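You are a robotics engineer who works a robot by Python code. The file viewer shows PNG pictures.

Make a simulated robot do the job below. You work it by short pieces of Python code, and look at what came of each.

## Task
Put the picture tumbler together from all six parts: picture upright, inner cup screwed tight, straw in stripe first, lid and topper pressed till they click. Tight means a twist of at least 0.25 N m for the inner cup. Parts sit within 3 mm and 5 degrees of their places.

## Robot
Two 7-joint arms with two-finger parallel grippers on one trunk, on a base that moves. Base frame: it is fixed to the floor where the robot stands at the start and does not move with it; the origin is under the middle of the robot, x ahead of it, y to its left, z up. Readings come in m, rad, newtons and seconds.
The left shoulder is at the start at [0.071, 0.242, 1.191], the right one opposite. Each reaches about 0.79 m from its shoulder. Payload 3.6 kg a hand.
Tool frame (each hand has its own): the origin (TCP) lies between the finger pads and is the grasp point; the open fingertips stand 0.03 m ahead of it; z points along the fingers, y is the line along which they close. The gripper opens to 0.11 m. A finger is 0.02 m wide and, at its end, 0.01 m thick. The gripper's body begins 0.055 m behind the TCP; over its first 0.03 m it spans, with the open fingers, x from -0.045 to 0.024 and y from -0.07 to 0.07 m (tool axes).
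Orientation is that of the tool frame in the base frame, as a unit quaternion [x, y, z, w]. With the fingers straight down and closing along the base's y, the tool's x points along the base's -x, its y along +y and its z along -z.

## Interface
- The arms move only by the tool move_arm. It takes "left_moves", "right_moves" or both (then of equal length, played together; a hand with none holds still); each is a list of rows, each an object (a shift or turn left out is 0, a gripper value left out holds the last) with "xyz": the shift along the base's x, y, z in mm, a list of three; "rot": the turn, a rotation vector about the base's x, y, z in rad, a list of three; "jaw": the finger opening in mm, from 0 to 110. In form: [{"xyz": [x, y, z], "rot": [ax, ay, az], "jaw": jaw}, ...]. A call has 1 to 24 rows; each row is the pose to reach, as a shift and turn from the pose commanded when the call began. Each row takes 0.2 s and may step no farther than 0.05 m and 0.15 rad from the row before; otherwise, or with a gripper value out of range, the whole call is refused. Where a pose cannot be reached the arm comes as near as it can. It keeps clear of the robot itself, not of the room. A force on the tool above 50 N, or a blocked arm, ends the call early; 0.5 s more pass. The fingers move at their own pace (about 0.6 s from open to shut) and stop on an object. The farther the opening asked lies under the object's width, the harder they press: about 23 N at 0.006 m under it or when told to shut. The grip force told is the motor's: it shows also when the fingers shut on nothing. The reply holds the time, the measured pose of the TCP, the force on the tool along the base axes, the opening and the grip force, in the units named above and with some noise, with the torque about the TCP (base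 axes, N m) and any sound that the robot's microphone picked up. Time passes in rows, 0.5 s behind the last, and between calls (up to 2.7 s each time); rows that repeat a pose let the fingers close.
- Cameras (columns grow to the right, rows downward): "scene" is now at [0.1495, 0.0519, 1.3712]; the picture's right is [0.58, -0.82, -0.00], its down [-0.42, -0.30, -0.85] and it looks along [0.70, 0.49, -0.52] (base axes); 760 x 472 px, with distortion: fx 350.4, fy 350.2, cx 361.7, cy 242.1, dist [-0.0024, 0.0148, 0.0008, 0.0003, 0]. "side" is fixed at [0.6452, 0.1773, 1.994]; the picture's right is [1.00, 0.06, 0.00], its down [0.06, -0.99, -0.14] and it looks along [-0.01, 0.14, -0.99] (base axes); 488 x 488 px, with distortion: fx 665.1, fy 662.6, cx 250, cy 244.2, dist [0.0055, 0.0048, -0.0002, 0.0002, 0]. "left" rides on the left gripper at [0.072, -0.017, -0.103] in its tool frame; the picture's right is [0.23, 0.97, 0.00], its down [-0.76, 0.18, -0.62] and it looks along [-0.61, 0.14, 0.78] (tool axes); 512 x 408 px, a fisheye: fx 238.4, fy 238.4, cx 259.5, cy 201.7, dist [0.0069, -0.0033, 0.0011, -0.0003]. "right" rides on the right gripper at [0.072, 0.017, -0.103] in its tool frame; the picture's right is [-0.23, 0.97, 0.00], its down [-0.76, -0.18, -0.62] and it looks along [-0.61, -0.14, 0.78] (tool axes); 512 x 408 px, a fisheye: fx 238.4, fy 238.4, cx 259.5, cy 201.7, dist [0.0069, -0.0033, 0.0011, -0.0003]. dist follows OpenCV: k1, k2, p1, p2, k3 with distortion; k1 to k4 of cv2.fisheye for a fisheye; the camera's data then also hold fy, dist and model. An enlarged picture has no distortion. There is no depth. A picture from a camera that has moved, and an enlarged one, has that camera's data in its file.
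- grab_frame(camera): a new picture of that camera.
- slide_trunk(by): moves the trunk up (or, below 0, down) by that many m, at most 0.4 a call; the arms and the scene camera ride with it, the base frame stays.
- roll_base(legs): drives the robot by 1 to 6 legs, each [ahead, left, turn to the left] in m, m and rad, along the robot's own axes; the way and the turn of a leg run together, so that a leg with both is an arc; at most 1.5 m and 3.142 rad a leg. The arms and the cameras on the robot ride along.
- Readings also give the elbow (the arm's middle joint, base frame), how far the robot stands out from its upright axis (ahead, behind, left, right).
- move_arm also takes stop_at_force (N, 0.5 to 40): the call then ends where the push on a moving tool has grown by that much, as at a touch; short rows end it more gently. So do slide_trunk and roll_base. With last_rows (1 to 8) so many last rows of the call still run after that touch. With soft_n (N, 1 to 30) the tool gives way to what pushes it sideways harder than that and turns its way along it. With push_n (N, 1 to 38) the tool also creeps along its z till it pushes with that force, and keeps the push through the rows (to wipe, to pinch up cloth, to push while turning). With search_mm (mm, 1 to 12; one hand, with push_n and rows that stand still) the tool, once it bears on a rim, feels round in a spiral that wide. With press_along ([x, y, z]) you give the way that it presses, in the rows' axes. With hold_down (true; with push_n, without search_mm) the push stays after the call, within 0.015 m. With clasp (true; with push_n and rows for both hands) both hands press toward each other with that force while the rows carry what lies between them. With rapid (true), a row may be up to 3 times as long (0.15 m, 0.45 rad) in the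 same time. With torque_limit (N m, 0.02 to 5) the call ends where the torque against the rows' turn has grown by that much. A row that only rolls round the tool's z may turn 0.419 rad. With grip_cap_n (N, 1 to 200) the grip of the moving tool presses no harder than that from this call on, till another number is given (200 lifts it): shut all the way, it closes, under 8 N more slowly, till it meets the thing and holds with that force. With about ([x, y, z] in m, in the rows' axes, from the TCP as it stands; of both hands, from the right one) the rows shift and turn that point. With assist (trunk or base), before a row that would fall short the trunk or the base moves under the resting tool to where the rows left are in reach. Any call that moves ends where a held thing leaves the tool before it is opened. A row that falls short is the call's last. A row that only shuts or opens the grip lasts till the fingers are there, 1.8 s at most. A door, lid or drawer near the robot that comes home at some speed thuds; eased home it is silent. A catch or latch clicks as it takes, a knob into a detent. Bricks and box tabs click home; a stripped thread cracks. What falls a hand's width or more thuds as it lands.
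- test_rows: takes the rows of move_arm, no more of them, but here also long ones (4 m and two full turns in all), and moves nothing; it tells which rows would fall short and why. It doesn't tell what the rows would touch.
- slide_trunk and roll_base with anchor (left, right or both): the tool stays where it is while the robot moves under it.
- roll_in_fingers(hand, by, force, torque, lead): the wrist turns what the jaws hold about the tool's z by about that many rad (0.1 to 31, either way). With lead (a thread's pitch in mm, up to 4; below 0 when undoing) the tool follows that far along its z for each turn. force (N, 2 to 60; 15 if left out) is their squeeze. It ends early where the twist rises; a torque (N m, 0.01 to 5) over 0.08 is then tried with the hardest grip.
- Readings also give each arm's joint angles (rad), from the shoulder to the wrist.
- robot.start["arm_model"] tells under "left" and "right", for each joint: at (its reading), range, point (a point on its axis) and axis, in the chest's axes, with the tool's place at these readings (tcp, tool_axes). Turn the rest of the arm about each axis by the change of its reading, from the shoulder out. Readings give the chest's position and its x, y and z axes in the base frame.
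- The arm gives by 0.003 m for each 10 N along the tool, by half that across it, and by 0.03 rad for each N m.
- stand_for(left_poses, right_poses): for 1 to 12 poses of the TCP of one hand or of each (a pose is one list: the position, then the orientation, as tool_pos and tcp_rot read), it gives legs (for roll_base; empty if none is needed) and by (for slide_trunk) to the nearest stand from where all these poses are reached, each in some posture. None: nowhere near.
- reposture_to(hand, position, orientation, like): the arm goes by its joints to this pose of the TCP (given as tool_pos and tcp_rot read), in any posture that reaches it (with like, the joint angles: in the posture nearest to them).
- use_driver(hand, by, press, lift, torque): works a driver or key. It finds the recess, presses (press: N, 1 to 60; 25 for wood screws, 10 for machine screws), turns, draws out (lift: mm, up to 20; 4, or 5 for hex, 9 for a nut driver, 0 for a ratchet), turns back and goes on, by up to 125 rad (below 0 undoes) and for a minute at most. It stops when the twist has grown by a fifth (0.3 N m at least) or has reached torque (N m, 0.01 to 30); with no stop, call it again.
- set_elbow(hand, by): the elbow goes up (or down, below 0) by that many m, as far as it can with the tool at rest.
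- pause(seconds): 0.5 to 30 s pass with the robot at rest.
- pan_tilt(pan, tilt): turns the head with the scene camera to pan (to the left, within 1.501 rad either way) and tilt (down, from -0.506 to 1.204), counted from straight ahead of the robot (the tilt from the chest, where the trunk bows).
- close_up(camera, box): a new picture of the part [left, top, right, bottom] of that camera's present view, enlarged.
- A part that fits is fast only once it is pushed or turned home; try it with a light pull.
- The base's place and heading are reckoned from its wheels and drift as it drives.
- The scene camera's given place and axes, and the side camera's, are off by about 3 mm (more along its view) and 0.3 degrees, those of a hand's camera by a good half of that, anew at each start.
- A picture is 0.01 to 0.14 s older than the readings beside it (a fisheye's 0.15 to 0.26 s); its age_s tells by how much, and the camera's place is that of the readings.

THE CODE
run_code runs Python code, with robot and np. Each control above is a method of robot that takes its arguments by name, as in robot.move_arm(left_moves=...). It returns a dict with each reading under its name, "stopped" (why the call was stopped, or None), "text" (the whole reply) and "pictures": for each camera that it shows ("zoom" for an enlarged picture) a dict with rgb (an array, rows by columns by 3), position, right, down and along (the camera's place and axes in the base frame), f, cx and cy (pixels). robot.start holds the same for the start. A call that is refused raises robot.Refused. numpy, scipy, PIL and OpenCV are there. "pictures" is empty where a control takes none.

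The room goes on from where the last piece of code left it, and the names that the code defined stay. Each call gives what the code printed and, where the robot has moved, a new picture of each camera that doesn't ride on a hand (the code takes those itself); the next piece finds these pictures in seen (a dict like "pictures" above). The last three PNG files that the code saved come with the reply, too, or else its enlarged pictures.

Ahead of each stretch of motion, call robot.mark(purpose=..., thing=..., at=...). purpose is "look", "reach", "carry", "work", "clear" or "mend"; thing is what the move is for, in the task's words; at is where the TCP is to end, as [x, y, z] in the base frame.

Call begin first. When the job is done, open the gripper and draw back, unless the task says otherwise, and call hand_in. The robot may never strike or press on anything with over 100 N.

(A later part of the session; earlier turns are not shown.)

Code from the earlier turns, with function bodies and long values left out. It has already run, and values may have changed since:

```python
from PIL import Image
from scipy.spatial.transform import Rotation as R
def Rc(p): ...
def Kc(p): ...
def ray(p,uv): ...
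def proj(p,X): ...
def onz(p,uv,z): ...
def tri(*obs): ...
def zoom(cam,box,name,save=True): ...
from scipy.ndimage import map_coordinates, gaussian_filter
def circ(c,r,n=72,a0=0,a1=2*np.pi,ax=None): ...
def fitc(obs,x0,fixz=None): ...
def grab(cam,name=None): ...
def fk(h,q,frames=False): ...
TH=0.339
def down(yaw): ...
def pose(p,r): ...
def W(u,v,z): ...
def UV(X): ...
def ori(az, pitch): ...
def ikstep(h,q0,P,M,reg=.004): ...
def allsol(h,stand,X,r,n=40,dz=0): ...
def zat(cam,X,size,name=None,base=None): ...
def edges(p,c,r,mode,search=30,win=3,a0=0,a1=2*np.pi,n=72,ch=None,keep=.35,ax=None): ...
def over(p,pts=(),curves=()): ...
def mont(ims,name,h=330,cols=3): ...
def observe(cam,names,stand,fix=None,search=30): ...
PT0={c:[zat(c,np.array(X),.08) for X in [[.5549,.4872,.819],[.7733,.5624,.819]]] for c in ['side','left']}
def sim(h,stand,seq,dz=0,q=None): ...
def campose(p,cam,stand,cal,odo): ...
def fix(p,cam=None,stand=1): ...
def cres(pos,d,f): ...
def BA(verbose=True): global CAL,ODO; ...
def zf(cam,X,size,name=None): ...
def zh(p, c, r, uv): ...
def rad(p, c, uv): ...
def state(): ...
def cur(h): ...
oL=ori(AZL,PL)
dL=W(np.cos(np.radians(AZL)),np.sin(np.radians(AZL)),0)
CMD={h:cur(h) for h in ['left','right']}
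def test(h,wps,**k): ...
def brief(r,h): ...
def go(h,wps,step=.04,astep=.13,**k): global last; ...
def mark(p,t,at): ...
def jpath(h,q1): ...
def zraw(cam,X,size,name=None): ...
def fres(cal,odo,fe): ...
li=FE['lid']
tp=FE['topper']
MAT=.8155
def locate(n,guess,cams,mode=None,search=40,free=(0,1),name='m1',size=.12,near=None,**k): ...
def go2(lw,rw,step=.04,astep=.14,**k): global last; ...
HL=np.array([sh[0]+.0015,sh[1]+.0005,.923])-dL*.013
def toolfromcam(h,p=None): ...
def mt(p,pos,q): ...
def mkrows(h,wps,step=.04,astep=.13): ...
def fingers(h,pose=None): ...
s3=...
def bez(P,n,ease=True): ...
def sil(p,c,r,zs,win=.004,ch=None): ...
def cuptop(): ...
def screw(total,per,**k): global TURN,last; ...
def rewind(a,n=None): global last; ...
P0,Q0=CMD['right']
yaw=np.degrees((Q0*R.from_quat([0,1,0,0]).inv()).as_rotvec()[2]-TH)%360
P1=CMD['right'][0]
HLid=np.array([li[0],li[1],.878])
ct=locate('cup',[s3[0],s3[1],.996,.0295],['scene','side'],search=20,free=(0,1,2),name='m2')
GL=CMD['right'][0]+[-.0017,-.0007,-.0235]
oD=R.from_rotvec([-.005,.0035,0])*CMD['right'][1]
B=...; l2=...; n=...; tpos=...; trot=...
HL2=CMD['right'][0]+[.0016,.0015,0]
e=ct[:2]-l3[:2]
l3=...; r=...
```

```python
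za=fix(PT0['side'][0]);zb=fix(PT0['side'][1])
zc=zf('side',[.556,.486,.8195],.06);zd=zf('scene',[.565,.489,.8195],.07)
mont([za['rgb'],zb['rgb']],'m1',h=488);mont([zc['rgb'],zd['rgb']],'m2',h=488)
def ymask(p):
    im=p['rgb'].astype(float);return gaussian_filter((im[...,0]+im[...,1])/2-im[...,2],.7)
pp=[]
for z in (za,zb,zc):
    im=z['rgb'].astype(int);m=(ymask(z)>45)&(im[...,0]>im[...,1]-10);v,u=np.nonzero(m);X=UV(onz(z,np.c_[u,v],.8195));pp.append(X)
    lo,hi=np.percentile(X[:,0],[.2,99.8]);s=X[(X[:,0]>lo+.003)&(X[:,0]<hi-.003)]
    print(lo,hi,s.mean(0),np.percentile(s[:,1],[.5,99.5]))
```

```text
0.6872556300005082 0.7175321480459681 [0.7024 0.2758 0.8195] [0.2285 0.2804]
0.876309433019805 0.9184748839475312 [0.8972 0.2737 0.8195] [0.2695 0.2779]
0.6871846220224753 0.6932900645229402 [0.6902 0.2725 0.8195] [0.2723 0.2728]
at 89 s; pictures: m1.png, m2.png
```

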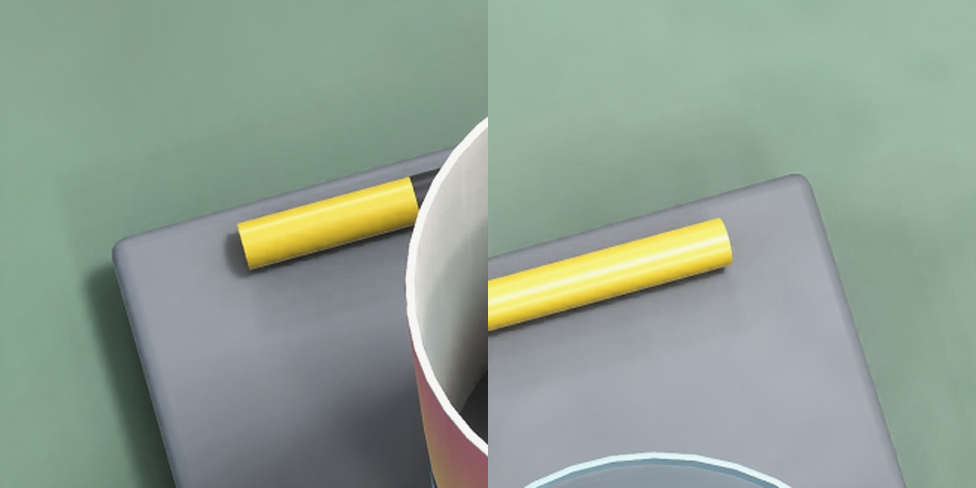

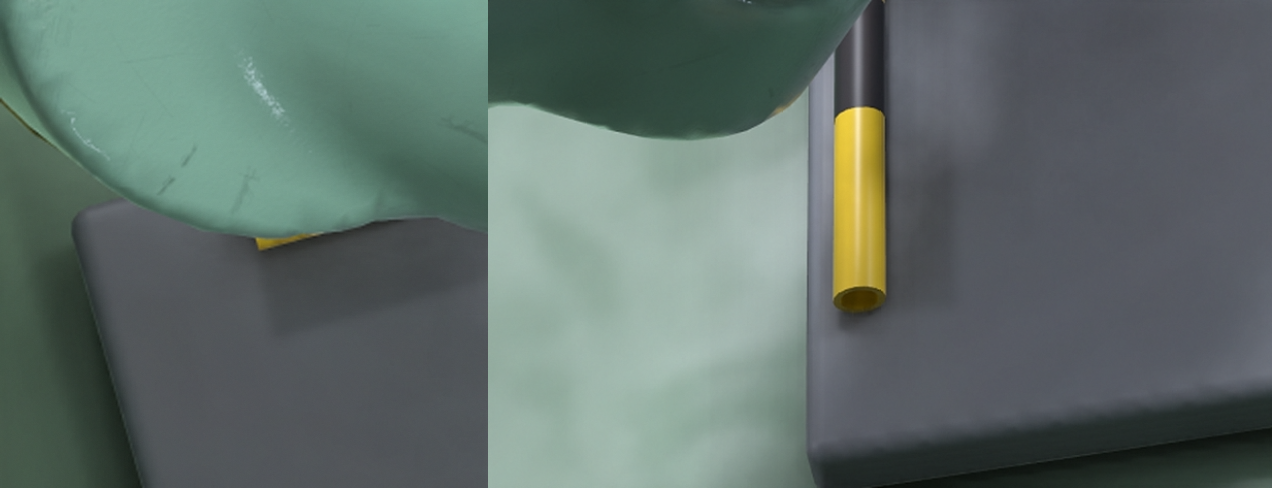

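```python
Lp=fix(grab('left'),'left');tpos,trot=toolfromcam('left')
o=trot.inv().apply(Lp['position']-tpos)
for uv in [(95,210),(422,262),(63,262),(434,306),(33,335),(452,350)]:
    d=trot.inv().apply(ray(Lp,uv));print(uv,[np.round(o+d*(x-o[0])/d[0],4) for x in (.018,.024)])
def strawpt(u): return W(u,.2765+(u-.6872)*(-.003/.231),MAT+.004)
def graspS(u,tilt,roll):
    q=R.from_rotvec(-np.radians(roll)*W(1,-.013,0))*ori(-.75,90-tilt)
    return strawpt(u)-q.apply([0,0,.027]),q
for u,tilt in [(.875,0),(.86,0),(.845,0)]:
    P,q=graspS(u,tilt,4);print(u,UV(P),UV(q.apply([0,0,1])))
    test('left',[(HL-dL*.07+[0,0,.015],oL),(W(.79,.29,.94),ori(-15,50)),(P+W(-.01,.004,.04),q),(P,q)],step=.1,astep=.4)
```

```text
(95, 210) [array([ 0.018 , -0.0578, -0.0524]), array([ 0.024 , -0.0531, -0.0579])]
(422, 262) [array([ 0.018 ,  0.0651, -0.053 ]), array([ 0.024 ,  0.0559, -0.0584])]
(63, 262) [array([ 0.018 , -0.0576, -0.0738]), array([ 0.024 , -0.0529, -0.0768])]
(434, 306) [array([ 0.018,  0.06 , -0.074]), array([ 0.024 ,  0.0514, -0.077 ])]
(33, 335) [array([ 0.018 , -0.0562, -0.0957]), array([ 0.024 , -0.0516, -0.0962])]
(452, 350) [array([ 0.018 ,  0.0611, -0.0922]), array([ 0.024 ,  0.0524, -0.0932])]
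0.875 [0.875  0.2759 0.8464] [-0.0009 -0.0698 -0.9976]
7 left hand would fall short: row 7 (row 7: the arm is stretched; short by 0.034 m and 0.0 rad; the last pose is in reach with the trunk moved by -0.15 m; with assist the robot looks for a place from which the rows are in reach)
0.86 [0.86   0.2761 0.8464] [-0.0009 -0.0698 -0.9976]
7 left hand would fall short: row 7 (row 7: the arm is stretched; short by 0.004 m and 0.0 rad; the last pose is in reach with the trunk moved by -0.1 m; with assist the robot looks for a place from which the rows are in reach)
0.845 [0.845  0.2763 0.8464] [-0.0009 -0.0698 -0.9976]
7 every row is in reach
at 89 s; pictures: scene, side
```

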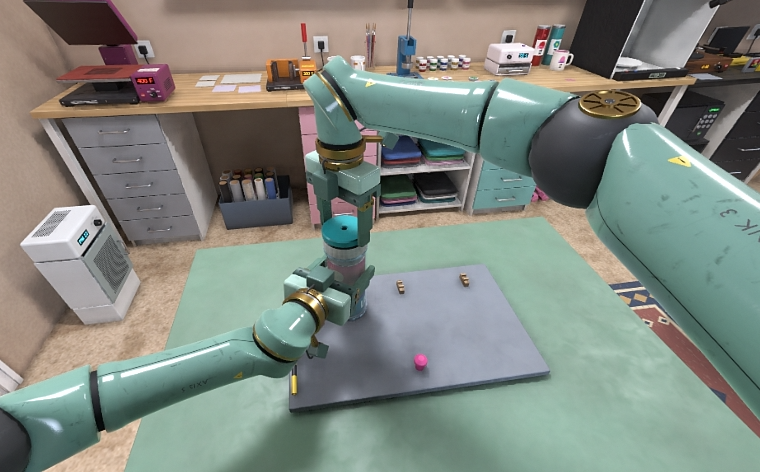

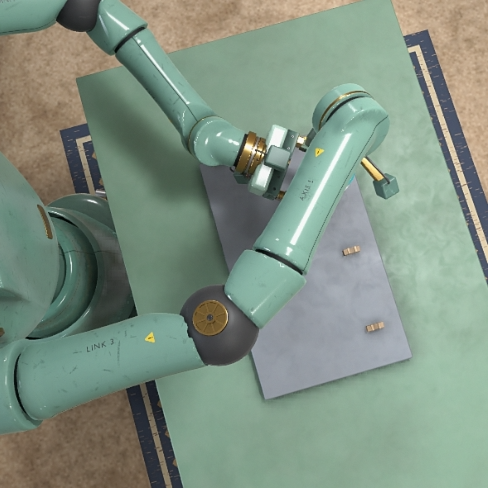

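```python
def boxpts(x,y,z,n=7):
    return np.array([[a,b,c] for a in np.linspace(*x,n) for b in np.linspace(*y,n) for c in np.linspace(*z,n)])
def handpts(h,w):
    s=-1 if h=='left' else 1;w=w/2e3
    return np.vstack([boxpts((-.01,.01),(w,w+.015),(-.055,.03)),boxpts((-.01,.01),(-w-.015,-w),(-.055,.03)),boxpts((-.024,.024),(-.058,.058),(-.1,-.055)),boxpts((-.045,0),(-.018,.018),(-.09,-.055)),boxpts((-.045,.045),(-.045,.045),(-.24,-.1)),boxpts((.068,.11),(s*.0,s*.042),(-.137,-.095))])
def clear(h,wps,w0,step=.04,astep=.14):
    rows,_=mkrows(h,wps,step,astep);P0,Q0=CMD[h];out=[];ws=[w0]*3
    for row in rows:
        ws.append(row.get('jaw',ws[-1]));P=P0+np.array(row['xyz'])/1e3;Q=R.from_rotvec(row['rot'])*Q0
        X=P+Q.apply(np.vstack([handpts(h,w) for w in set(ws[-3:])]))
        dr=np.linalg.norm(X[:,:2]-ct[:2],axis=1)-.038;dz=X[:,2]-1.012
        out.append((round(np.min(np.where((dr>0)&(dz>0),np.hypot(dr,dz),np.maximum(dr,dz)))*1e3),round((X[:,2].min()-MAT)*1e3)))
    print(h,len(rows),out);return out
from scipy.spatial.transform import Slerp
PS,qS=graspS(.848,2,4.5);hov=PS-qS.apply([0,0,.022])
Pb=HL-dL*.06+[0,0,.01];n=13
B=bez([Pb,Pb-dL*.05+[0,0,.03],W(.815,.305,.96),hov],n);sl_=Slerp([0,1],R.concatenate([oL,qS]))
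lw=[(Pb,oL,92,.025)]+[(B[i],sl_(min(1,(i+1)/(n-1))),92 if i<3 else 20) for i in range(n)]
o=clear('left',lw,92,.048,.145);t=robot.test_rows(left_moves=mkrows('left',lw,.048,.145)[0])['text'];print(t)
CMD['right']=(np.array([HL2[0],HL2[1],1.0315]),oD);P0=CMD['right'][0];P1=P0+[0,0,.03]
oT=R.from_rotvec([-.005,.0035,0])*ori(160,90);HT=np.array([tp[0],tp[1],.885]);sr_=Slerp([0,1],R.concatenate([oD,R.from_rotvec([0,0,np.radians(30)])*oD]))
B=bez([P1,W(.80,.08,1.09),HT+W(0,-.03,.17),HT],n)
rw=[(P1,oD,90,.011)]+[(B[i],sr_((i+1)/n),90 if i<4 else 36) for i in range(n)]
o2=clear('right',rw,90,.048,.145);t2=robot.test_rows(left_moves=mkrows('left',lw,.048,.145)[0],right_moves=mkrows('right',rw,.048,.145)[0])['text'];print(t2)
if min(a for a,b in o)>=7 and min(a for a,b in o2)>=6 and 'short' not in t+t2:
    mark('clear','lid',P1)
    r=go2([(HL,oL,92)],[(P0,oD,90)])
    mark('reach','straw',PS)
    r=go2(lw,rw,.048,.145)
    lid2=locate('lid',[ct[0],ct[1],1.0115,li[3]],['scene','side'],search=25,free=(0,1,2),size=.11)
    grab('left','a')
```

```text
left 16 [(8, 15), (12, 18), (23, 22), (24, 38), (26, 57), (28, 77), (29, 97), (27, 98), (40, 95), (44, 83), (47, 70), (37, 56), (29, 44), (23, 34), (20, 26), (19, 21)]
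every row is in reach
right 16 [(7, 196), (11, 206), (20, 216), (22, 219), (26, 222), (28, 224), (27, 223), (23, 216), (40, 201), (88, 178), (83, 149), (82, 120), (85, 93), (86, 70), (86, 51), (84, 39)]
every row is in reach
{'time_s': 90.4, 'left_tool_pos': [0.7389, 0.4463, 0.9224], 'left_tcp_rot': [0.107, 0.75, -0.091, 0.647], 'left_ft_force': [-0.4, 0.0, -0.2], 'left_moment': [0.0, 0.0, -0.04], 'left_grip_width': 0.0918, 'left_grip_force': 0.0, 'left_joint angles': [1.166, 0.213, -1.616, 1.356, -0.471, -0.62, 1.976]} stopped: None
  * left_mean force: [-0.04, 0.24, -0.39]
  * left joints allow a turn about the tool's z of: [5.934, -3.316]
  * right joints allow a turn about the tool's z of: [1.92, -4.189]
  off mm [-1.2 -0.1 -0.6] rot [ 0.004   0.007  -0.0099]
{'time_s': 90.4, 'right_tool_pos': [0.7516, 0.4429, 1.0318], 'right_tcp_rot': [0.964, -0.267, 0.001, 0.0], 'right_ft_force': [-0.1, 0.0, 0.3], 'right_moment': [0.0, 0.02, 0.01], 'right_grip_width': 0.09, 'right_grip_force': 0.1, 'right_joint angles': [1.841, 0.182, -1.77, 0.946, -1.936, 1.826, 1.117]} stopped: None
  * right_mean force: [-0.14, -0.01, 0.02]
  * left joints allow a turn about the tool's z of: [5.934, -3.316]
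  * right joints allow a turn about the tool's z of: [1.92, -4.189]
  off mm [ 0.6 -0.4  0.3] rot [ 0.0045 -0.0054 -0.0067]
{'time_s': 94.1, 'left_tool_pos': [0.7051, 0.5431, 0.866], 'left_tcp_rot': [-0.161, 0.986, -0.043, 0.022], 'left_ft_force': [-0.1, 0.5, -0.2], 'left_moment': [0.01, -0.01, 0.02], 'left_grip_width': 0.0198, 'left_grip_force': 0.0, 'left_joint angles': [1.48, -0.077, -1.681, 0.6, 2.016, -1.497, 1.035]} stopped: None
  * left joints allow a turn about the tool's z of: [4.014, -1.92]
  * right joints allow a turn about the tool's z of: [2.269, -4.363]
  off mm [-0.5 -0.8 -2.3] rot [-0.0144  0.0007 -0.004 ]
{'time_s': 94.1, 'right_tool_pos': [0.6422, 0.2948, 0.8848], 'right_tcp_rot': [1.0, -0.011, 0.003, -0.001], 'right_ft_force': [-0.5, -0.1, -0.4], 'right_moment': [0.01, -0.04, -0.01], 'right_grip_width': 0.0364, 'right_grip_force': 0.2, 'right_joint angles': [1.628, 0.728, -1.873, 1.868, -2.168, 1.487, 1.173]} stopped: None
  * left joints allow a turn about the tool's z of: [4.014, -1.92]
  * right joints allow a turn about the tool's z of: [2.269, -4.363]
  off mm [ 0.1  0.6 -0.2] rot [ 0.008  -0.0066 -0.0119]
lid [0.7514 0.4431 1.0084 0.036 ] [(68, 0.07), (72, 0.05)]
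at 94 s; pictures: scene, side, m1.png, a.png
```

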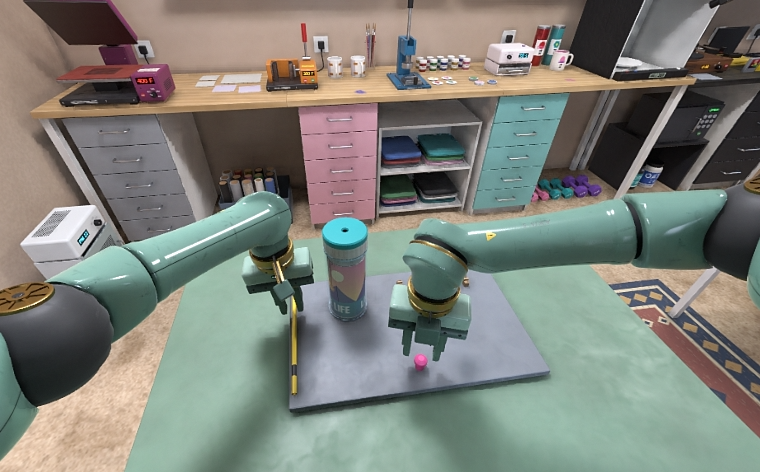

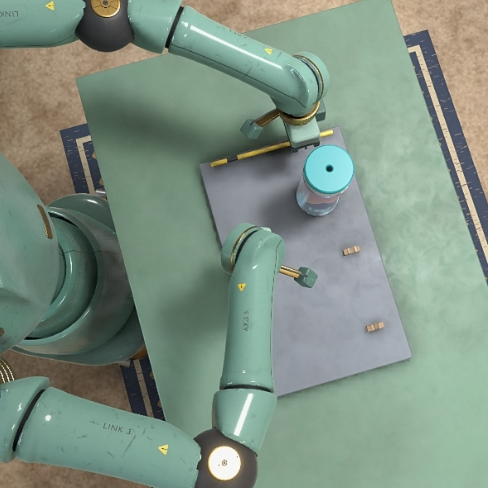

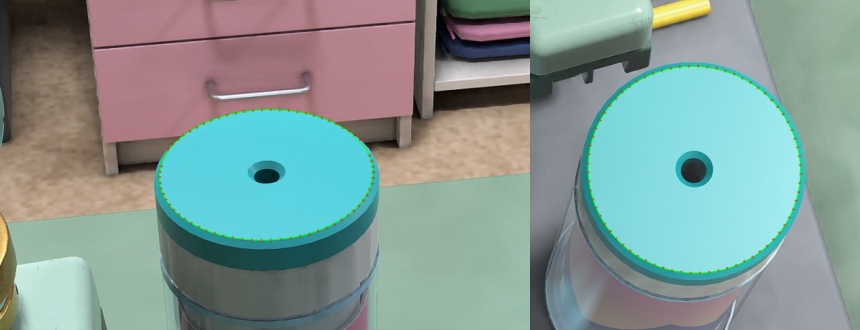

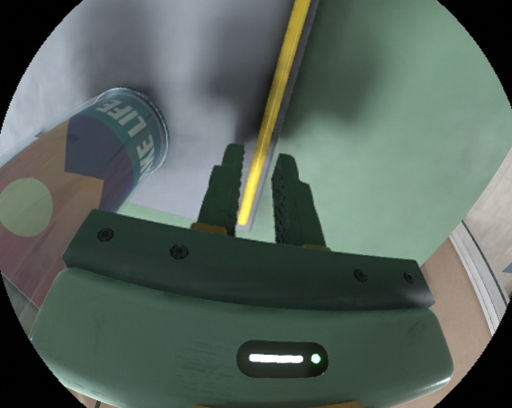

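```python
def strawline(z,A,B,n=30,win=.009):
    # centre points of the yellow straw near the 3D segment A-B
    g=ymask(z);pts=[];wd=[]
    for t in np.linspace(0,1,n):
        X=A+(B-A)*t;lat=np.cross(B-A,X-z['position']);lat/=np.linalg.norm(lat);o=np.arange(-win,win,.00005)
        U=proj(z,X+o[:,None]*lat)
        if U.min()<0 or U[:,0].max()>g.shape[1]-1 or U[:,1].max()>g.shape[0]-1: continue
        rb=z['rgb'].astype(float);s=map_coordinates((rb[...,0]-rb[...,2])/(rb.sum(2)+30),[U[:,1],U[:,0]],order=1)
        k=np.nonzero(s>.1)[0]
        if len(k)<20 or k[0]==0 or k[-1]==len(o)-1: continue
        w=o[k[-1]]-o[k[0]]
        if .0072<w<.0092: pts.append(proj(z,X+lat*(o[k[0]]+o[k[-1]])/2));wd.append(w)
    return np.array(pts),np.array(wd)
z=zf('left',strawpt(.82),.14);pts,wd=strawline(z,strawpt(.76),strawpt(.87));tpos,trot=toolfromcam('left')
X=onz(z,pts,MAT+.004);print(len(pts),wd.mean());U=UV(X);pf=np.polyfit(U[:,0],U[:,1],1);print(pf,np.polyval(pf,.848))
print('tip by cam',UV(tpos+trot.apply([0,0,.027])),'by reading',UV(cur('left')[0]+cur('left')[1].apply([0,0,.027])),'planned',UV(hov+qS.apply([0,0,.027])),UV(strawpt(.848)))
print(UV(trot.apply([-1,0,0])))
Image.fromarray(over(z,pts,fingers('left',(tpos,trot)))).save('a.png')
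z=zf('scene',strawpt(.848)+[0,0,.01],.07);Image.fromarray(over(z,curves=fingers('left'))).save('b.png')
Lid0=zf('scene',[ct[0],ct[1],.995],.06,'c')
```

```text
30 0.008623333333333282
[-0.0119  0.2876] 0.2774667827122348
tip by cam [0.8467 0.278  0.8386] by reading [0.8463 0.2752 0.8391] planned [0.8473 0.2761 0.8414] [0.848  0.2744 0.8195]
[ 0.9995 -0.0128  0.0299]
at 94 s; pictures: a.png, b.png, c.png
```

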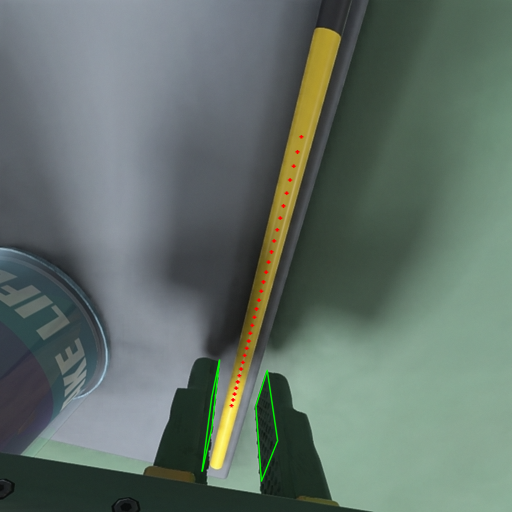

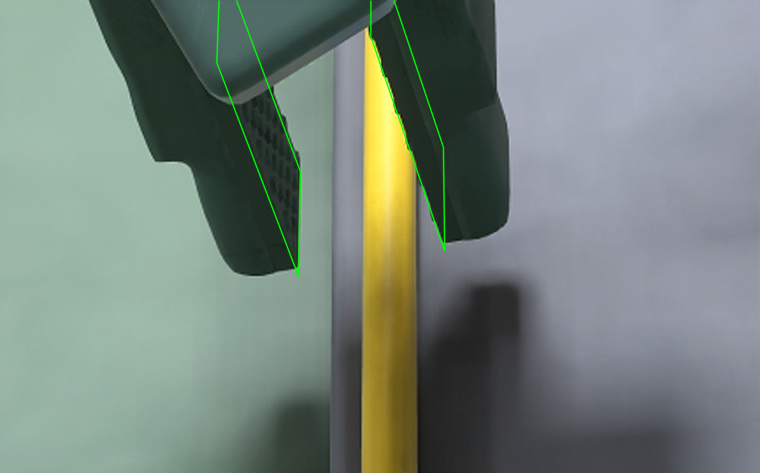

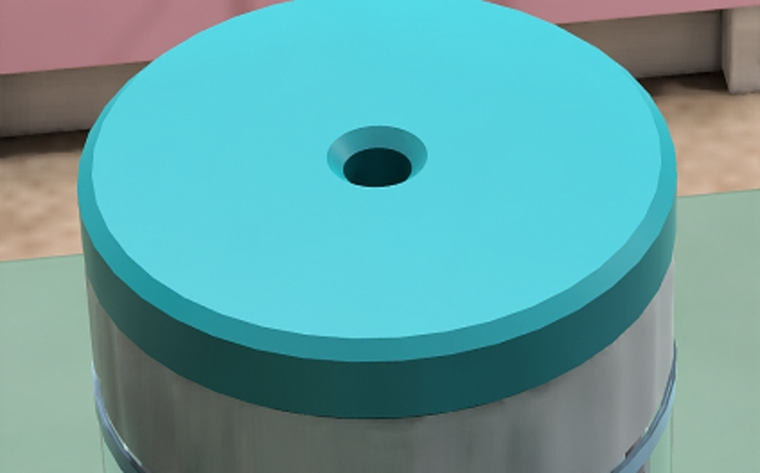

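```python
P0=CMD['left'][0];PS=P0+W(0,-.001,-.0205)
r=go('left',[(P0+W(0,-.001,-.015),qS,16,.005),(PS,qS,16,.0008)],stop_at_force=2)
print('tip',UV(cur('left')[0]+cur('left')[1].apply([0,0,.03])))
z=zf('scene',strawpt(.848),.06);Image.fromarray(over(z,curves=fingers('left'))).save('b.png')
z=zf('left',strawpt(.848),.06,'a')
```

```text
{'time_s': 96.5, 'left_tool_pos': [0.7055, 0.543, 0.8464], 'left_tcp_rot': [-0.161, 0.986, -0.042, 0.022], 'left_ft_force': [0.9, -0.1, -0.4], 'left_moment': [-0.02, 0.01, 0.03], 'left_grip_width': 0.0158, 'left_grip_force': 0.2, 'left_joint angles': [1.438, -0.12, -1.676, 0.506, 1.99, -1.464, 0.972]} stopped: None
  * left joints allow a turn about the tool's z of: [4.014, -2.094]
  off mm [-0.5  0.1 -1.4] rot [-0.0124  0.001  -0.004 ]
tip [0.8468 0.2748 0.8165]
at 96 s; pictures: scene, side, b.png, a.png
```

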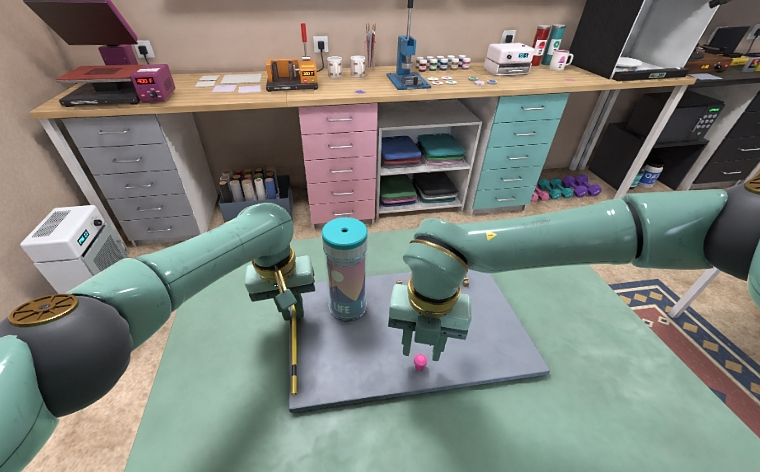

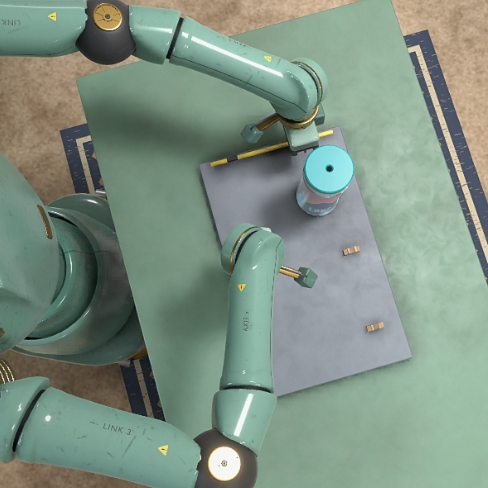

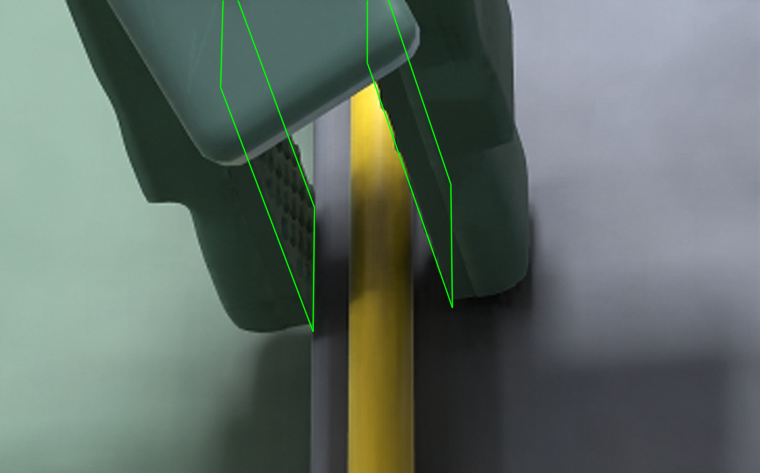

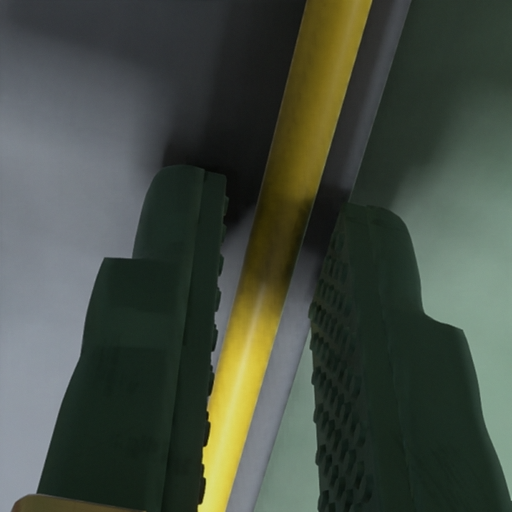

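```python
PS=CMD['left'][0]+[0,0,-.0013]
r=go('left',[(PS,qS,16,.0005)],stop_at_force=2)
if r['stopped']: CMD['left']=(PS+[0,0,.0005],qS);PS=CMD['left'][0]
r=go('left',[(PS,qS,2.5),(PS,qS,2.5)])
if r['left_grip_width']>.005:
    mark('carry','straw',[ct[0]-.027,ct[1],1.18])
    r=go('left',[(PS+W(0,.001,.006),qS),(PS+W(-.003,.003,.022),qS)])
z=zf('left',cur('left')[0]+W(-.03,0,-.027),.14,'a')
```

```text
{'time_s': 97.5, 'left_tool_pos': [0.7053, 0.5434, 0.8464], 'left_tcp_rot': [-0.162, 0.986, -0.042, 0.023], 'left_ft_force': [-0.5, 1.1, 0.7], 'left_moment': [0.01, 0.03, 0.05], 'left_grip_width': 0.0159, 'left_grip_force': 0.1, 'left_joint angles': [1.438, -0.119, -1.674, 0.508, 1.99, -1.464, 0.972]} stopped: stopped in row 3 (left hand): the force on the tool changed by as much as was asked; the commanded pose now lies on the row's line, as far along as the tool got
  * left joints allow a turn about the tool's z of: [4.014, -1.92]
  * stopped in row 3 (left hand): the force on the tool changed by as much as was asked; the commanded pose now lies on the row's line, as far along as the tool got
  off mm [-0.7  0.5 -0.1] rot [-0.0121 -0.0009 -0.0019]
{'time_s': 98.4, 'left_tool_pos': [0.7056, 0.5428, 0.8464], 'left_tcp_rot': [-0.162, 0.986, -0.042, 0.023], 'left_ft_force': [-0.4, -0.3, 0.5], 'left_moment': [0.05, 0.02, 0.02], 'left_grip_width': 0.0066, 'left_grip_force': 20.2, 'left_joint angles': [1.438, -0.12, -1.676, 0.506, 1.988, -1.464, 0.974]} stopped: None
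  * left_mean force: [-0.58, 0.84, 1.12]
  * left joints allow a turn about the tool's z of: [4.014, -1.92]
  off mm [-0.4 -0.1 -0.6] rot [-0.0121 -0.0009 -0.0019]
{'time_s': 99.1, 'left_tool_pos': [0.7021, 0.544, 0.8689], 'left_tcp_rot': [-0.162, 0.986, -0.041, 0.025], 'left_ft_force': [0.4, -0.2, 0.0], 'left_moment': [-0.01, -0.02, 0.0], 'left_grip_width': 0.0066, 'left_grip_force': 20.5, 'left_joint angles': [1.484, -0.045, -1.674, 0.667, 1.995, -1.499, 1.072]} stopped: None
  * left joints allow a turn about the tool's z of: [4.189, -1.92]
  off mm [-0.  -0.8 -0.1] rot [-0.0095 -0.0045 -0.0017]
at 99 s; pictures: scene, side, a.png
```

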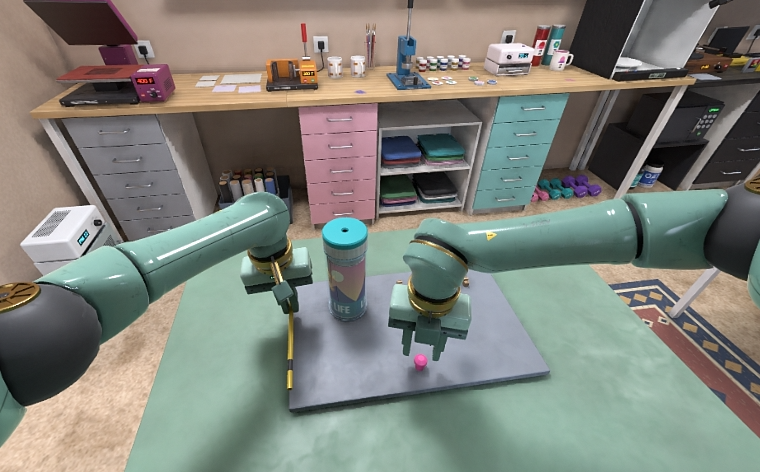

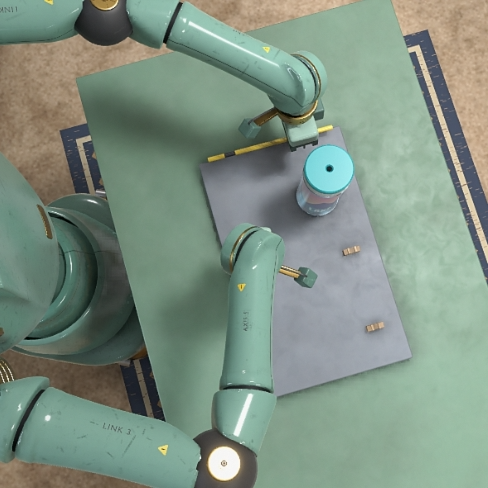

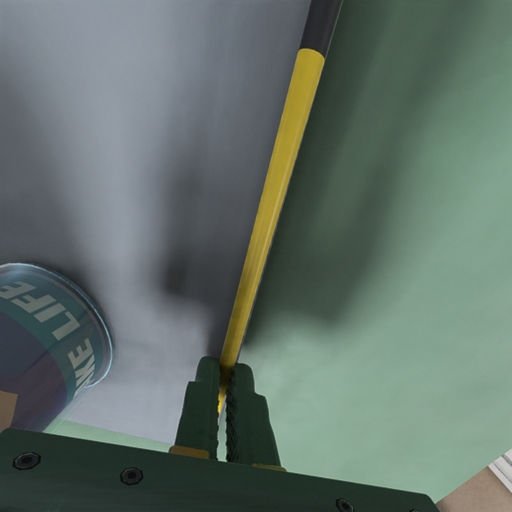

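```python
gP=np.array([0.7056, 0.5428, 0.8464]);gQ=R.from_quat([-0.162, 0.986, -0.042, 0.023])
tipT=gQ.inv().apply(strawpt(.6872)-gP);topT=gQ.inv().apply(strawpt(.9182)-gP);tipT[1]=topT[1]=0;print(tipT,topT)
ang=np.degrees(np.arctan2(tipT[2]-topT[2],tipT[0]-topT[0]));qI=ori(-30,ang);print(ang,qI.apply(tipT-topT))
hole=np.array(lid2[:3]);PI=hole+[0,0,.014]-qI.apply(tipT);P0=CMD['left'][0];n=18
B=bez([P0,W(.81,.30,1.08),PI+W(-.03,.10,.06),PI],n);sl_=Slerp([0,1],R.concatenate([qS,qI]))
sm=lambda t:(lambda t:3*t*t-2*t**3)(np.clip(t,0,1))
lw=[(B[i],sl_(.6*np.clip((i-.5)/14,0,1)+.4*sm((i-.5)/14))) for i in range(n)]
o=clear('left',lw,7,.048,.148);print([np.round(UV(p+q.apply(tipT)),3).tolist() for p,q in lw])
t=robot.test_rows(left_moves=mkrows('left',lw,.048,.148)[0])['text'];print(t)
tips=np.array([p+q.apply(tipT) for p,q in lw]);ok=all((np.linalg.norm(x[:2]-hole[:2])>.06 and x[2]>.83) or x[2]>1.019 for x in tips)
if ok and 'short' not in t and min(a for a,b in o)>12:
    mark('carry','straw',PI)
    r=go('left',lw,.048,.148)
    A=zf('scene',hole+[0,0,.04],.12,'a');Bz=zf('side',hole+[0,0,.04],.09,'b');grab('left','c')
```

```text
[0.1595 0.     0.022 ] [-0.0714  0.      0.0293]
-1.816330790515213 [-0.     0.    -0.231]
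left 18 [(21, 32), (23, 45), (25, 62), (30, 83), (38, 106), (57, 132), (56, 160), (56, 190), (65, 222), (81, 235), (103, 245), (127, 256), (149, 266), (155, 272), (134, 269), (117, 261), (106, 256), (98, 251)]
[[0.683, 0.281, 0.851], [0.682, 0.283, 0.86], [0.683, 0.287, 0.865], [0.685, 0.29, 0.871], [0.69, 0.293, 0.878], [0.697, 0.295, 0.887], [0.706, 0.296, 0.899], [0.719, 0.295, 0.913], [0.733, 0.292, 0.929], [0.75, 0.287, 0.948], [0.767, 0.279, 0.969], [0.785, 0.267, 0.991], [0.804, 0.252, 1.012], [0.822, 0.231, 1.028], [0.84, 0.208, 1.034], [0.85, 0.189, 1.032], [0.853, 0.177, 1.027], [0.856, 0.168, 1.022]]
every row is in reach
{'time_s': 103.3, 'left_tool_pos': [0.723, 0.4488, 1.1823], 'left_tcp_rot': [0.067, 0.696, -0.067, 0.712], 'left_ft_force': [-0.4, -0.2, -0.4], 'left_moment': [0.01, 0.03, 0.01], 'left_grip_width': 0.0067, 'left_grip_force': 20.0, 'left_joint angles': [1.588, 0.309, -1.499, 1.794, 0.202, -1.031, 1.784]} stopped: None
  * left joints allow a turn about the tool's z of: [6.109, -2.618]
  off mm [-1.8  0.7  1.1] rot [ 0.0038  0.0086 -0.0051]
at 103 s; pictures: scene, side, a.png, b.png, c.png
```

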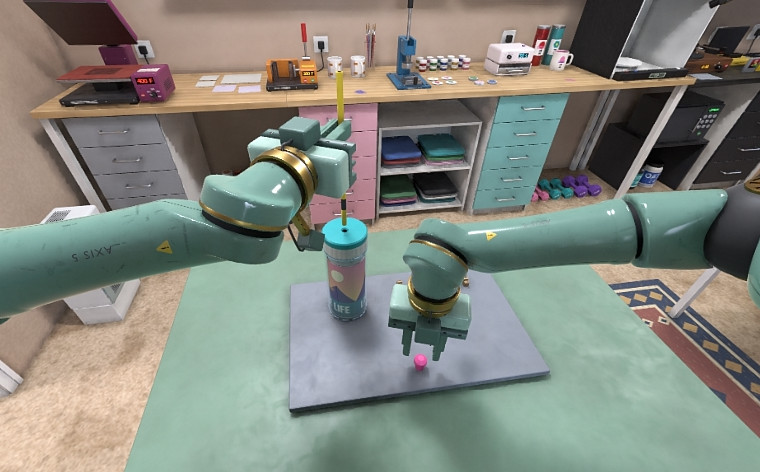

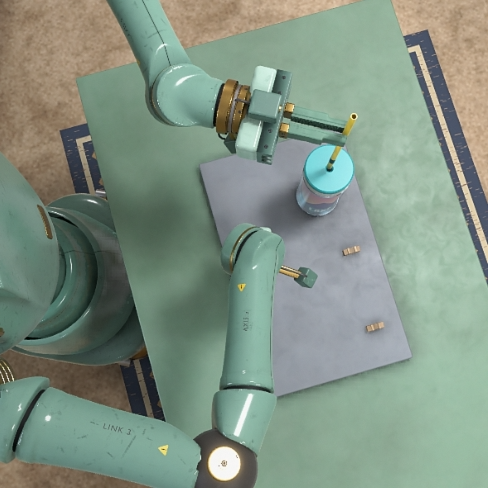

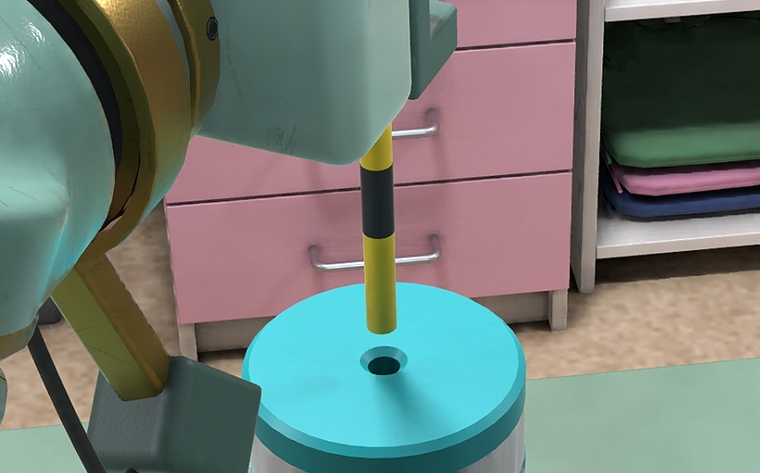

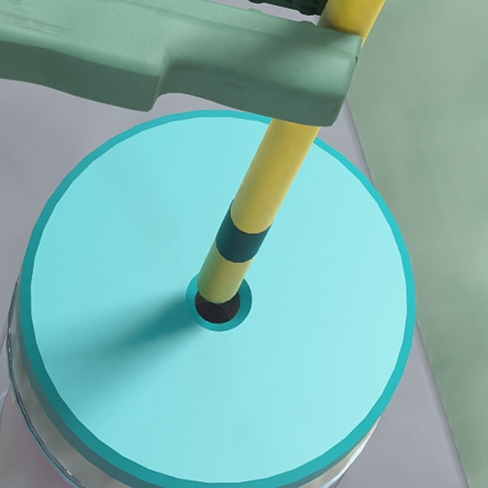

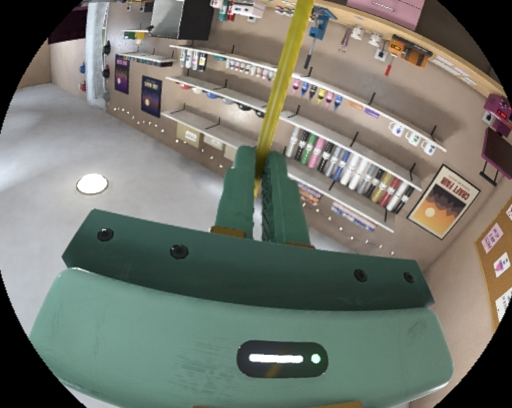

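```python
def strawends(dz=0):
    P,Q=cur('left');g=P+Q.apply(tipT)
    zs=[zf('scene',g,.05),zf('side',g,.07)]
    t=locate('tip',[*g,.004],zs,mode='down',near=1.5,search=40,free=(0,1,2),ch=[.7,.3,-1],name='m1')
    h=locate('hole',[*hole,.0064],zs,mode='up',search=8,free=(0,1,2),name='m2')
    return t,h
t,h=strawends()
P,Q=cur('left');g=P+Q.apply(topT);zs=[zf('scene',g,.04),zf('side',g,.05)]
tt=locate('top',[*g,.004],zs,mode='down',search=40,free=(0,1,2),ch=[.7,.5,-.5],name='m3')
print((t-h)*1e3,(tt-t)*1e3)
```

```text
tip [0.7496 0.4391 1.0213 0.004 ] [(72, 1.88), (72, 0.13)]
hole [0.7514 0.4433 1.0084 0.0064] [(69, 0.04), (46, 0.06)]
top [0.7516 0.442  1.252  0.004 ] [(65, 0.02), (51, 0.02)]
[-1.8688 -4.1717 12.9811 -2.4   ] [  2.0207   2.8659 230.6716   0.    ]
at 103 s; pictures: m1.png, m2.png, m3.png
```

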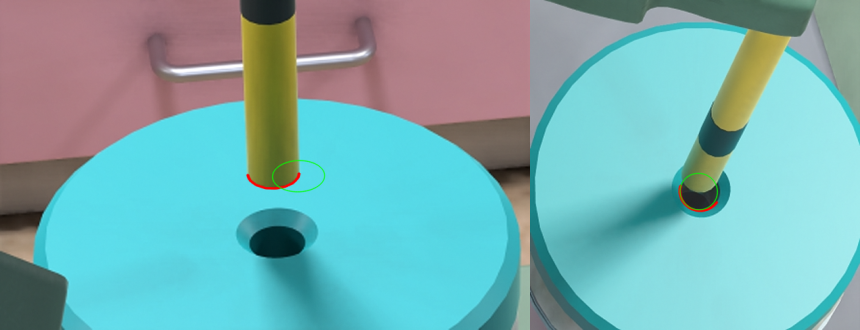

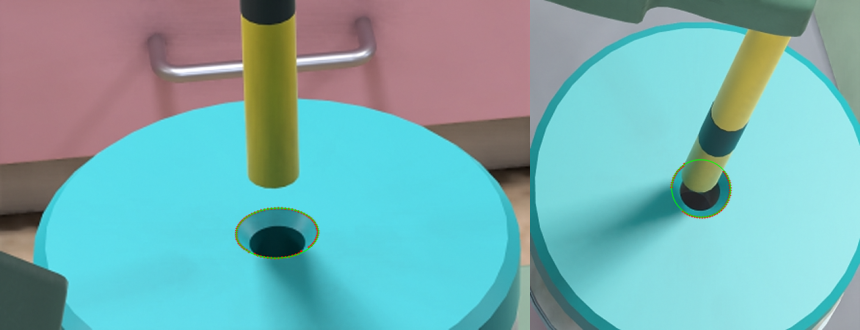

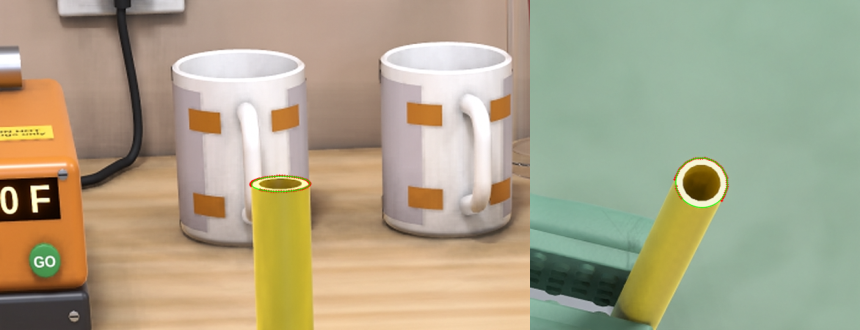

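```python
def strawtip():
    P,Q=cur('left');g=P+Q.apply(tipT)
    return locate('tip',[*g,.004],[zf('scene',g,.05),zf('side',g,.07)],mode='down',near=1.3,search=25,free=(0,1,2),ch=[1,0,0],name='m1')
t=strawtip();print((t-h)*1e3,(tt-t)*1e3)
```

```text
tip [0.7497 0.4429 1.0217 0.004 ] [(65, 0.1), (67, 0.05)]
[-1.7818 -0.4087 13.3823 -2.4   ] [  1.9337  -0.8971 230.2704   0.    ]
at 103 s; pictures: m1.png
```

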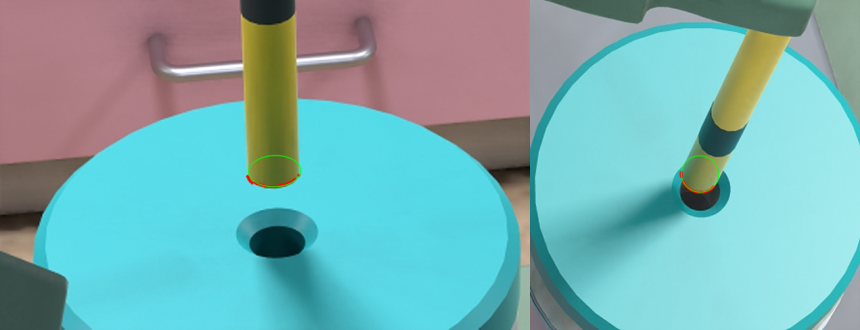

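```python
qI2=R.from_rotvec([-.0043,-.0083,0])*CMD['left'][1];P1=CMD['left'][0]+[.00045,.00095,-.009]
mark('carry','straw',[P1[0],P1[1],1.023])
r=go('left',[(P1,qI2)])
t=strawtip();e=(h-t)[:2];print((t-h)*1e3)
if np.linalg.norm(e)<.003:
    P1=P1+[.7*e[0],.7*e[1],0]
    r=go('left',[(P1+[0,0,-.002],qI2),(P1+[0,0,-.03],qI2,None,.003)],stop_at_force=2.5)
    A=zf('scene',hole+[0,0,.02],.1,'a');grab('left','c')
```

```text
{'time_s': 103.9, 'left_tool_pos': [0.7254, 0.4478, 1.1707], 'left_tcp_rot': [0.065, 0.692, -0.069, 0.715], 'left_ft_force': [-0.5, -0.2, 0.6], 'left_moment': [-0.02, 0.01, 0.0], 'left_grip_width': 0.0067, 'left_grip_force': 21.0, 'left_joint angles': [1.557, 0.311, -1.497, 1.787, 0.15, -1.019, 1.799]} stopped: None
  * left joints allow a turn about the tool's z of: [6.109, -2.618]
  off mm [ 0.2 -1.3 -1.5] rot [ 0.0016  0.0076 -0.0054]
tip [0.7525 0.4429 1.0126 0.004 ] [(55, 0.03), (72, 0.02)]
[ 1.0443 -0.3683  4.2045 -2.4   ]
{'time_s': 106.4, 'left_tool_pos': [0.7238, 0.4486, 1.1425], 'left_tcp_rot': [0.067, 0.692, -0.07, 0.716], 'left_ft_force': [0.4, -0.1, 0.1], 'left_moment': [-0.05, -0.02, -0.01], 'left_grip_width': 0.0067, 'left_grip_force': 20.4, 'left_joint angles': [1.496, 0.311, -1.522, 1.777, 0.054, -1.007, 1.836]} stopped: None
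  * left joints allow a turn about the tool's z of: [6.109, -2.793]
  off mm [-0.7 -0.7  0.3] rot [ 0.003   0.006  -0.0094]
at 106 s; pictures: scene, side, m1.png, a.png, c.png
```

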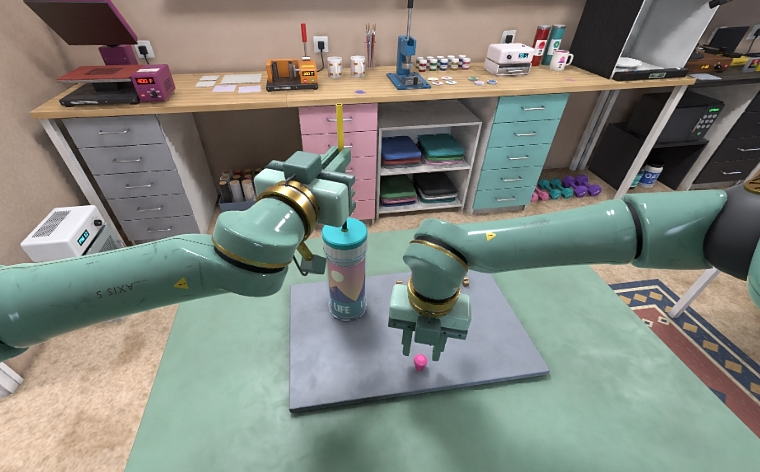

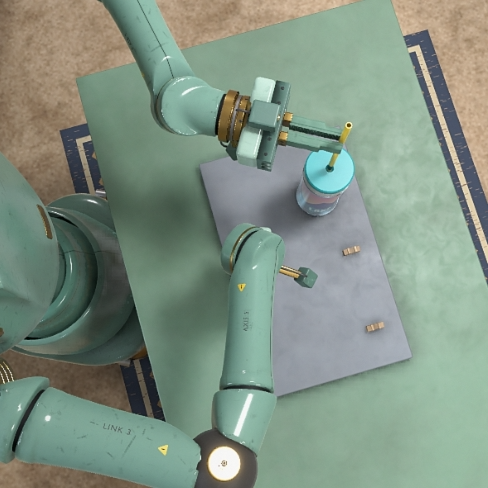

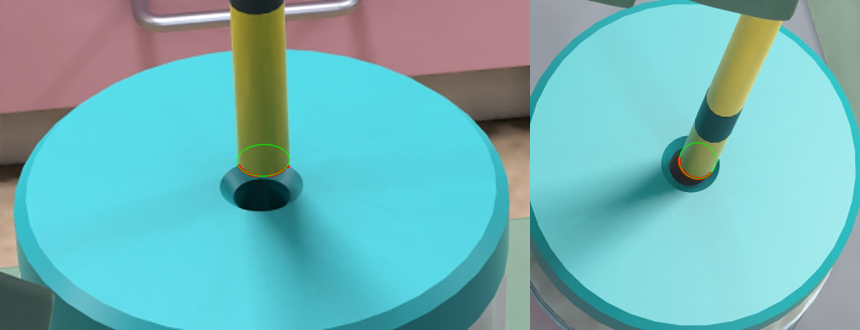

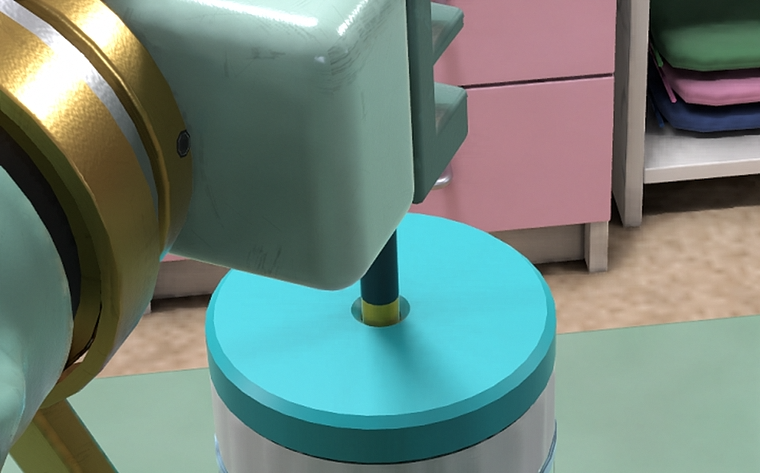

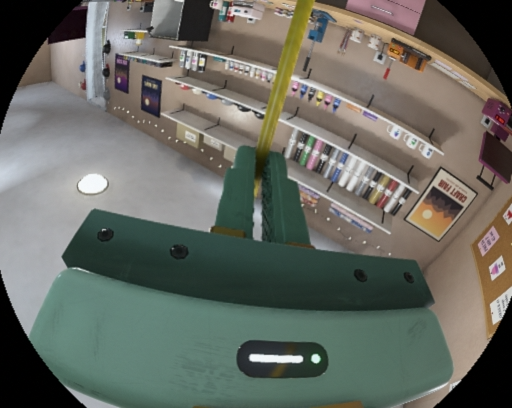

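```python
E=np.array([P1[0]+.0003,P1[1],1.0225])
r=go('left',[(E,qI2)],step=.015,stop_at_force=4)
if not r['stopped']:
    mark('clear','straw',E)
    r=go('left',[(E,qI2,30)])
    g=hole+[0,0,.05];zs=[zf('scene',g,.1,'a'),zf('side',g,.1,'b')];zf('left',hole,.14,'c')
```

```text
{'time_s': 111.6, 'left_tool_pos': [0.724, 0.4489, 1.022], 'left_tcp_rot': [0.065, 0.692, -0.069, 0.716], 'left_ft_force': [-0.7, -0.4, 0.2], 'left_moment': [-0.04, 0.02, 0.0], 'left_grip_width': 0.0067, 'left_grip_force': 20.5, 'left_joint angles': [1.264, 0.278, -1.599, 1.611, -0.36, -0.916, 2.025]} stopped: None
  * left joints allow a turn about the tool's z of: [6.109, -2.967]
  off mm [-0.8 -0.4 -0.5] rot [ 0.0015  0.0062 -0.0052]
{'time_s': 112.2, 'left_tool_pos': [0.7239, 0.4492, 1.022], 'left_tcp_rot': [0.065, 0.692, -0.069, 0.715], 'left_ft_force': [0.4, 0.1, 1.0], 'left_moment': [0.02, 0.01, 0.0], 'left_grip_width': 0.03, 'left_grip_force': 0.0, 'left_joint angles': [1.262, 0.278, -1.597, 1.613, -0.361, -0.916, 2.023]} stopped: None
  * left_mean force: [0.03, -0.21, -0.13]
  * left joints allow a turn about the tool's z of: [6.109, -2.967]
  off mm [-0.9 -0.1 -0.5] rot [ 0.0016  0.0076 -0.0054]
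at 112 s; pictures: scene, side, a.png, b.png, c.png
```

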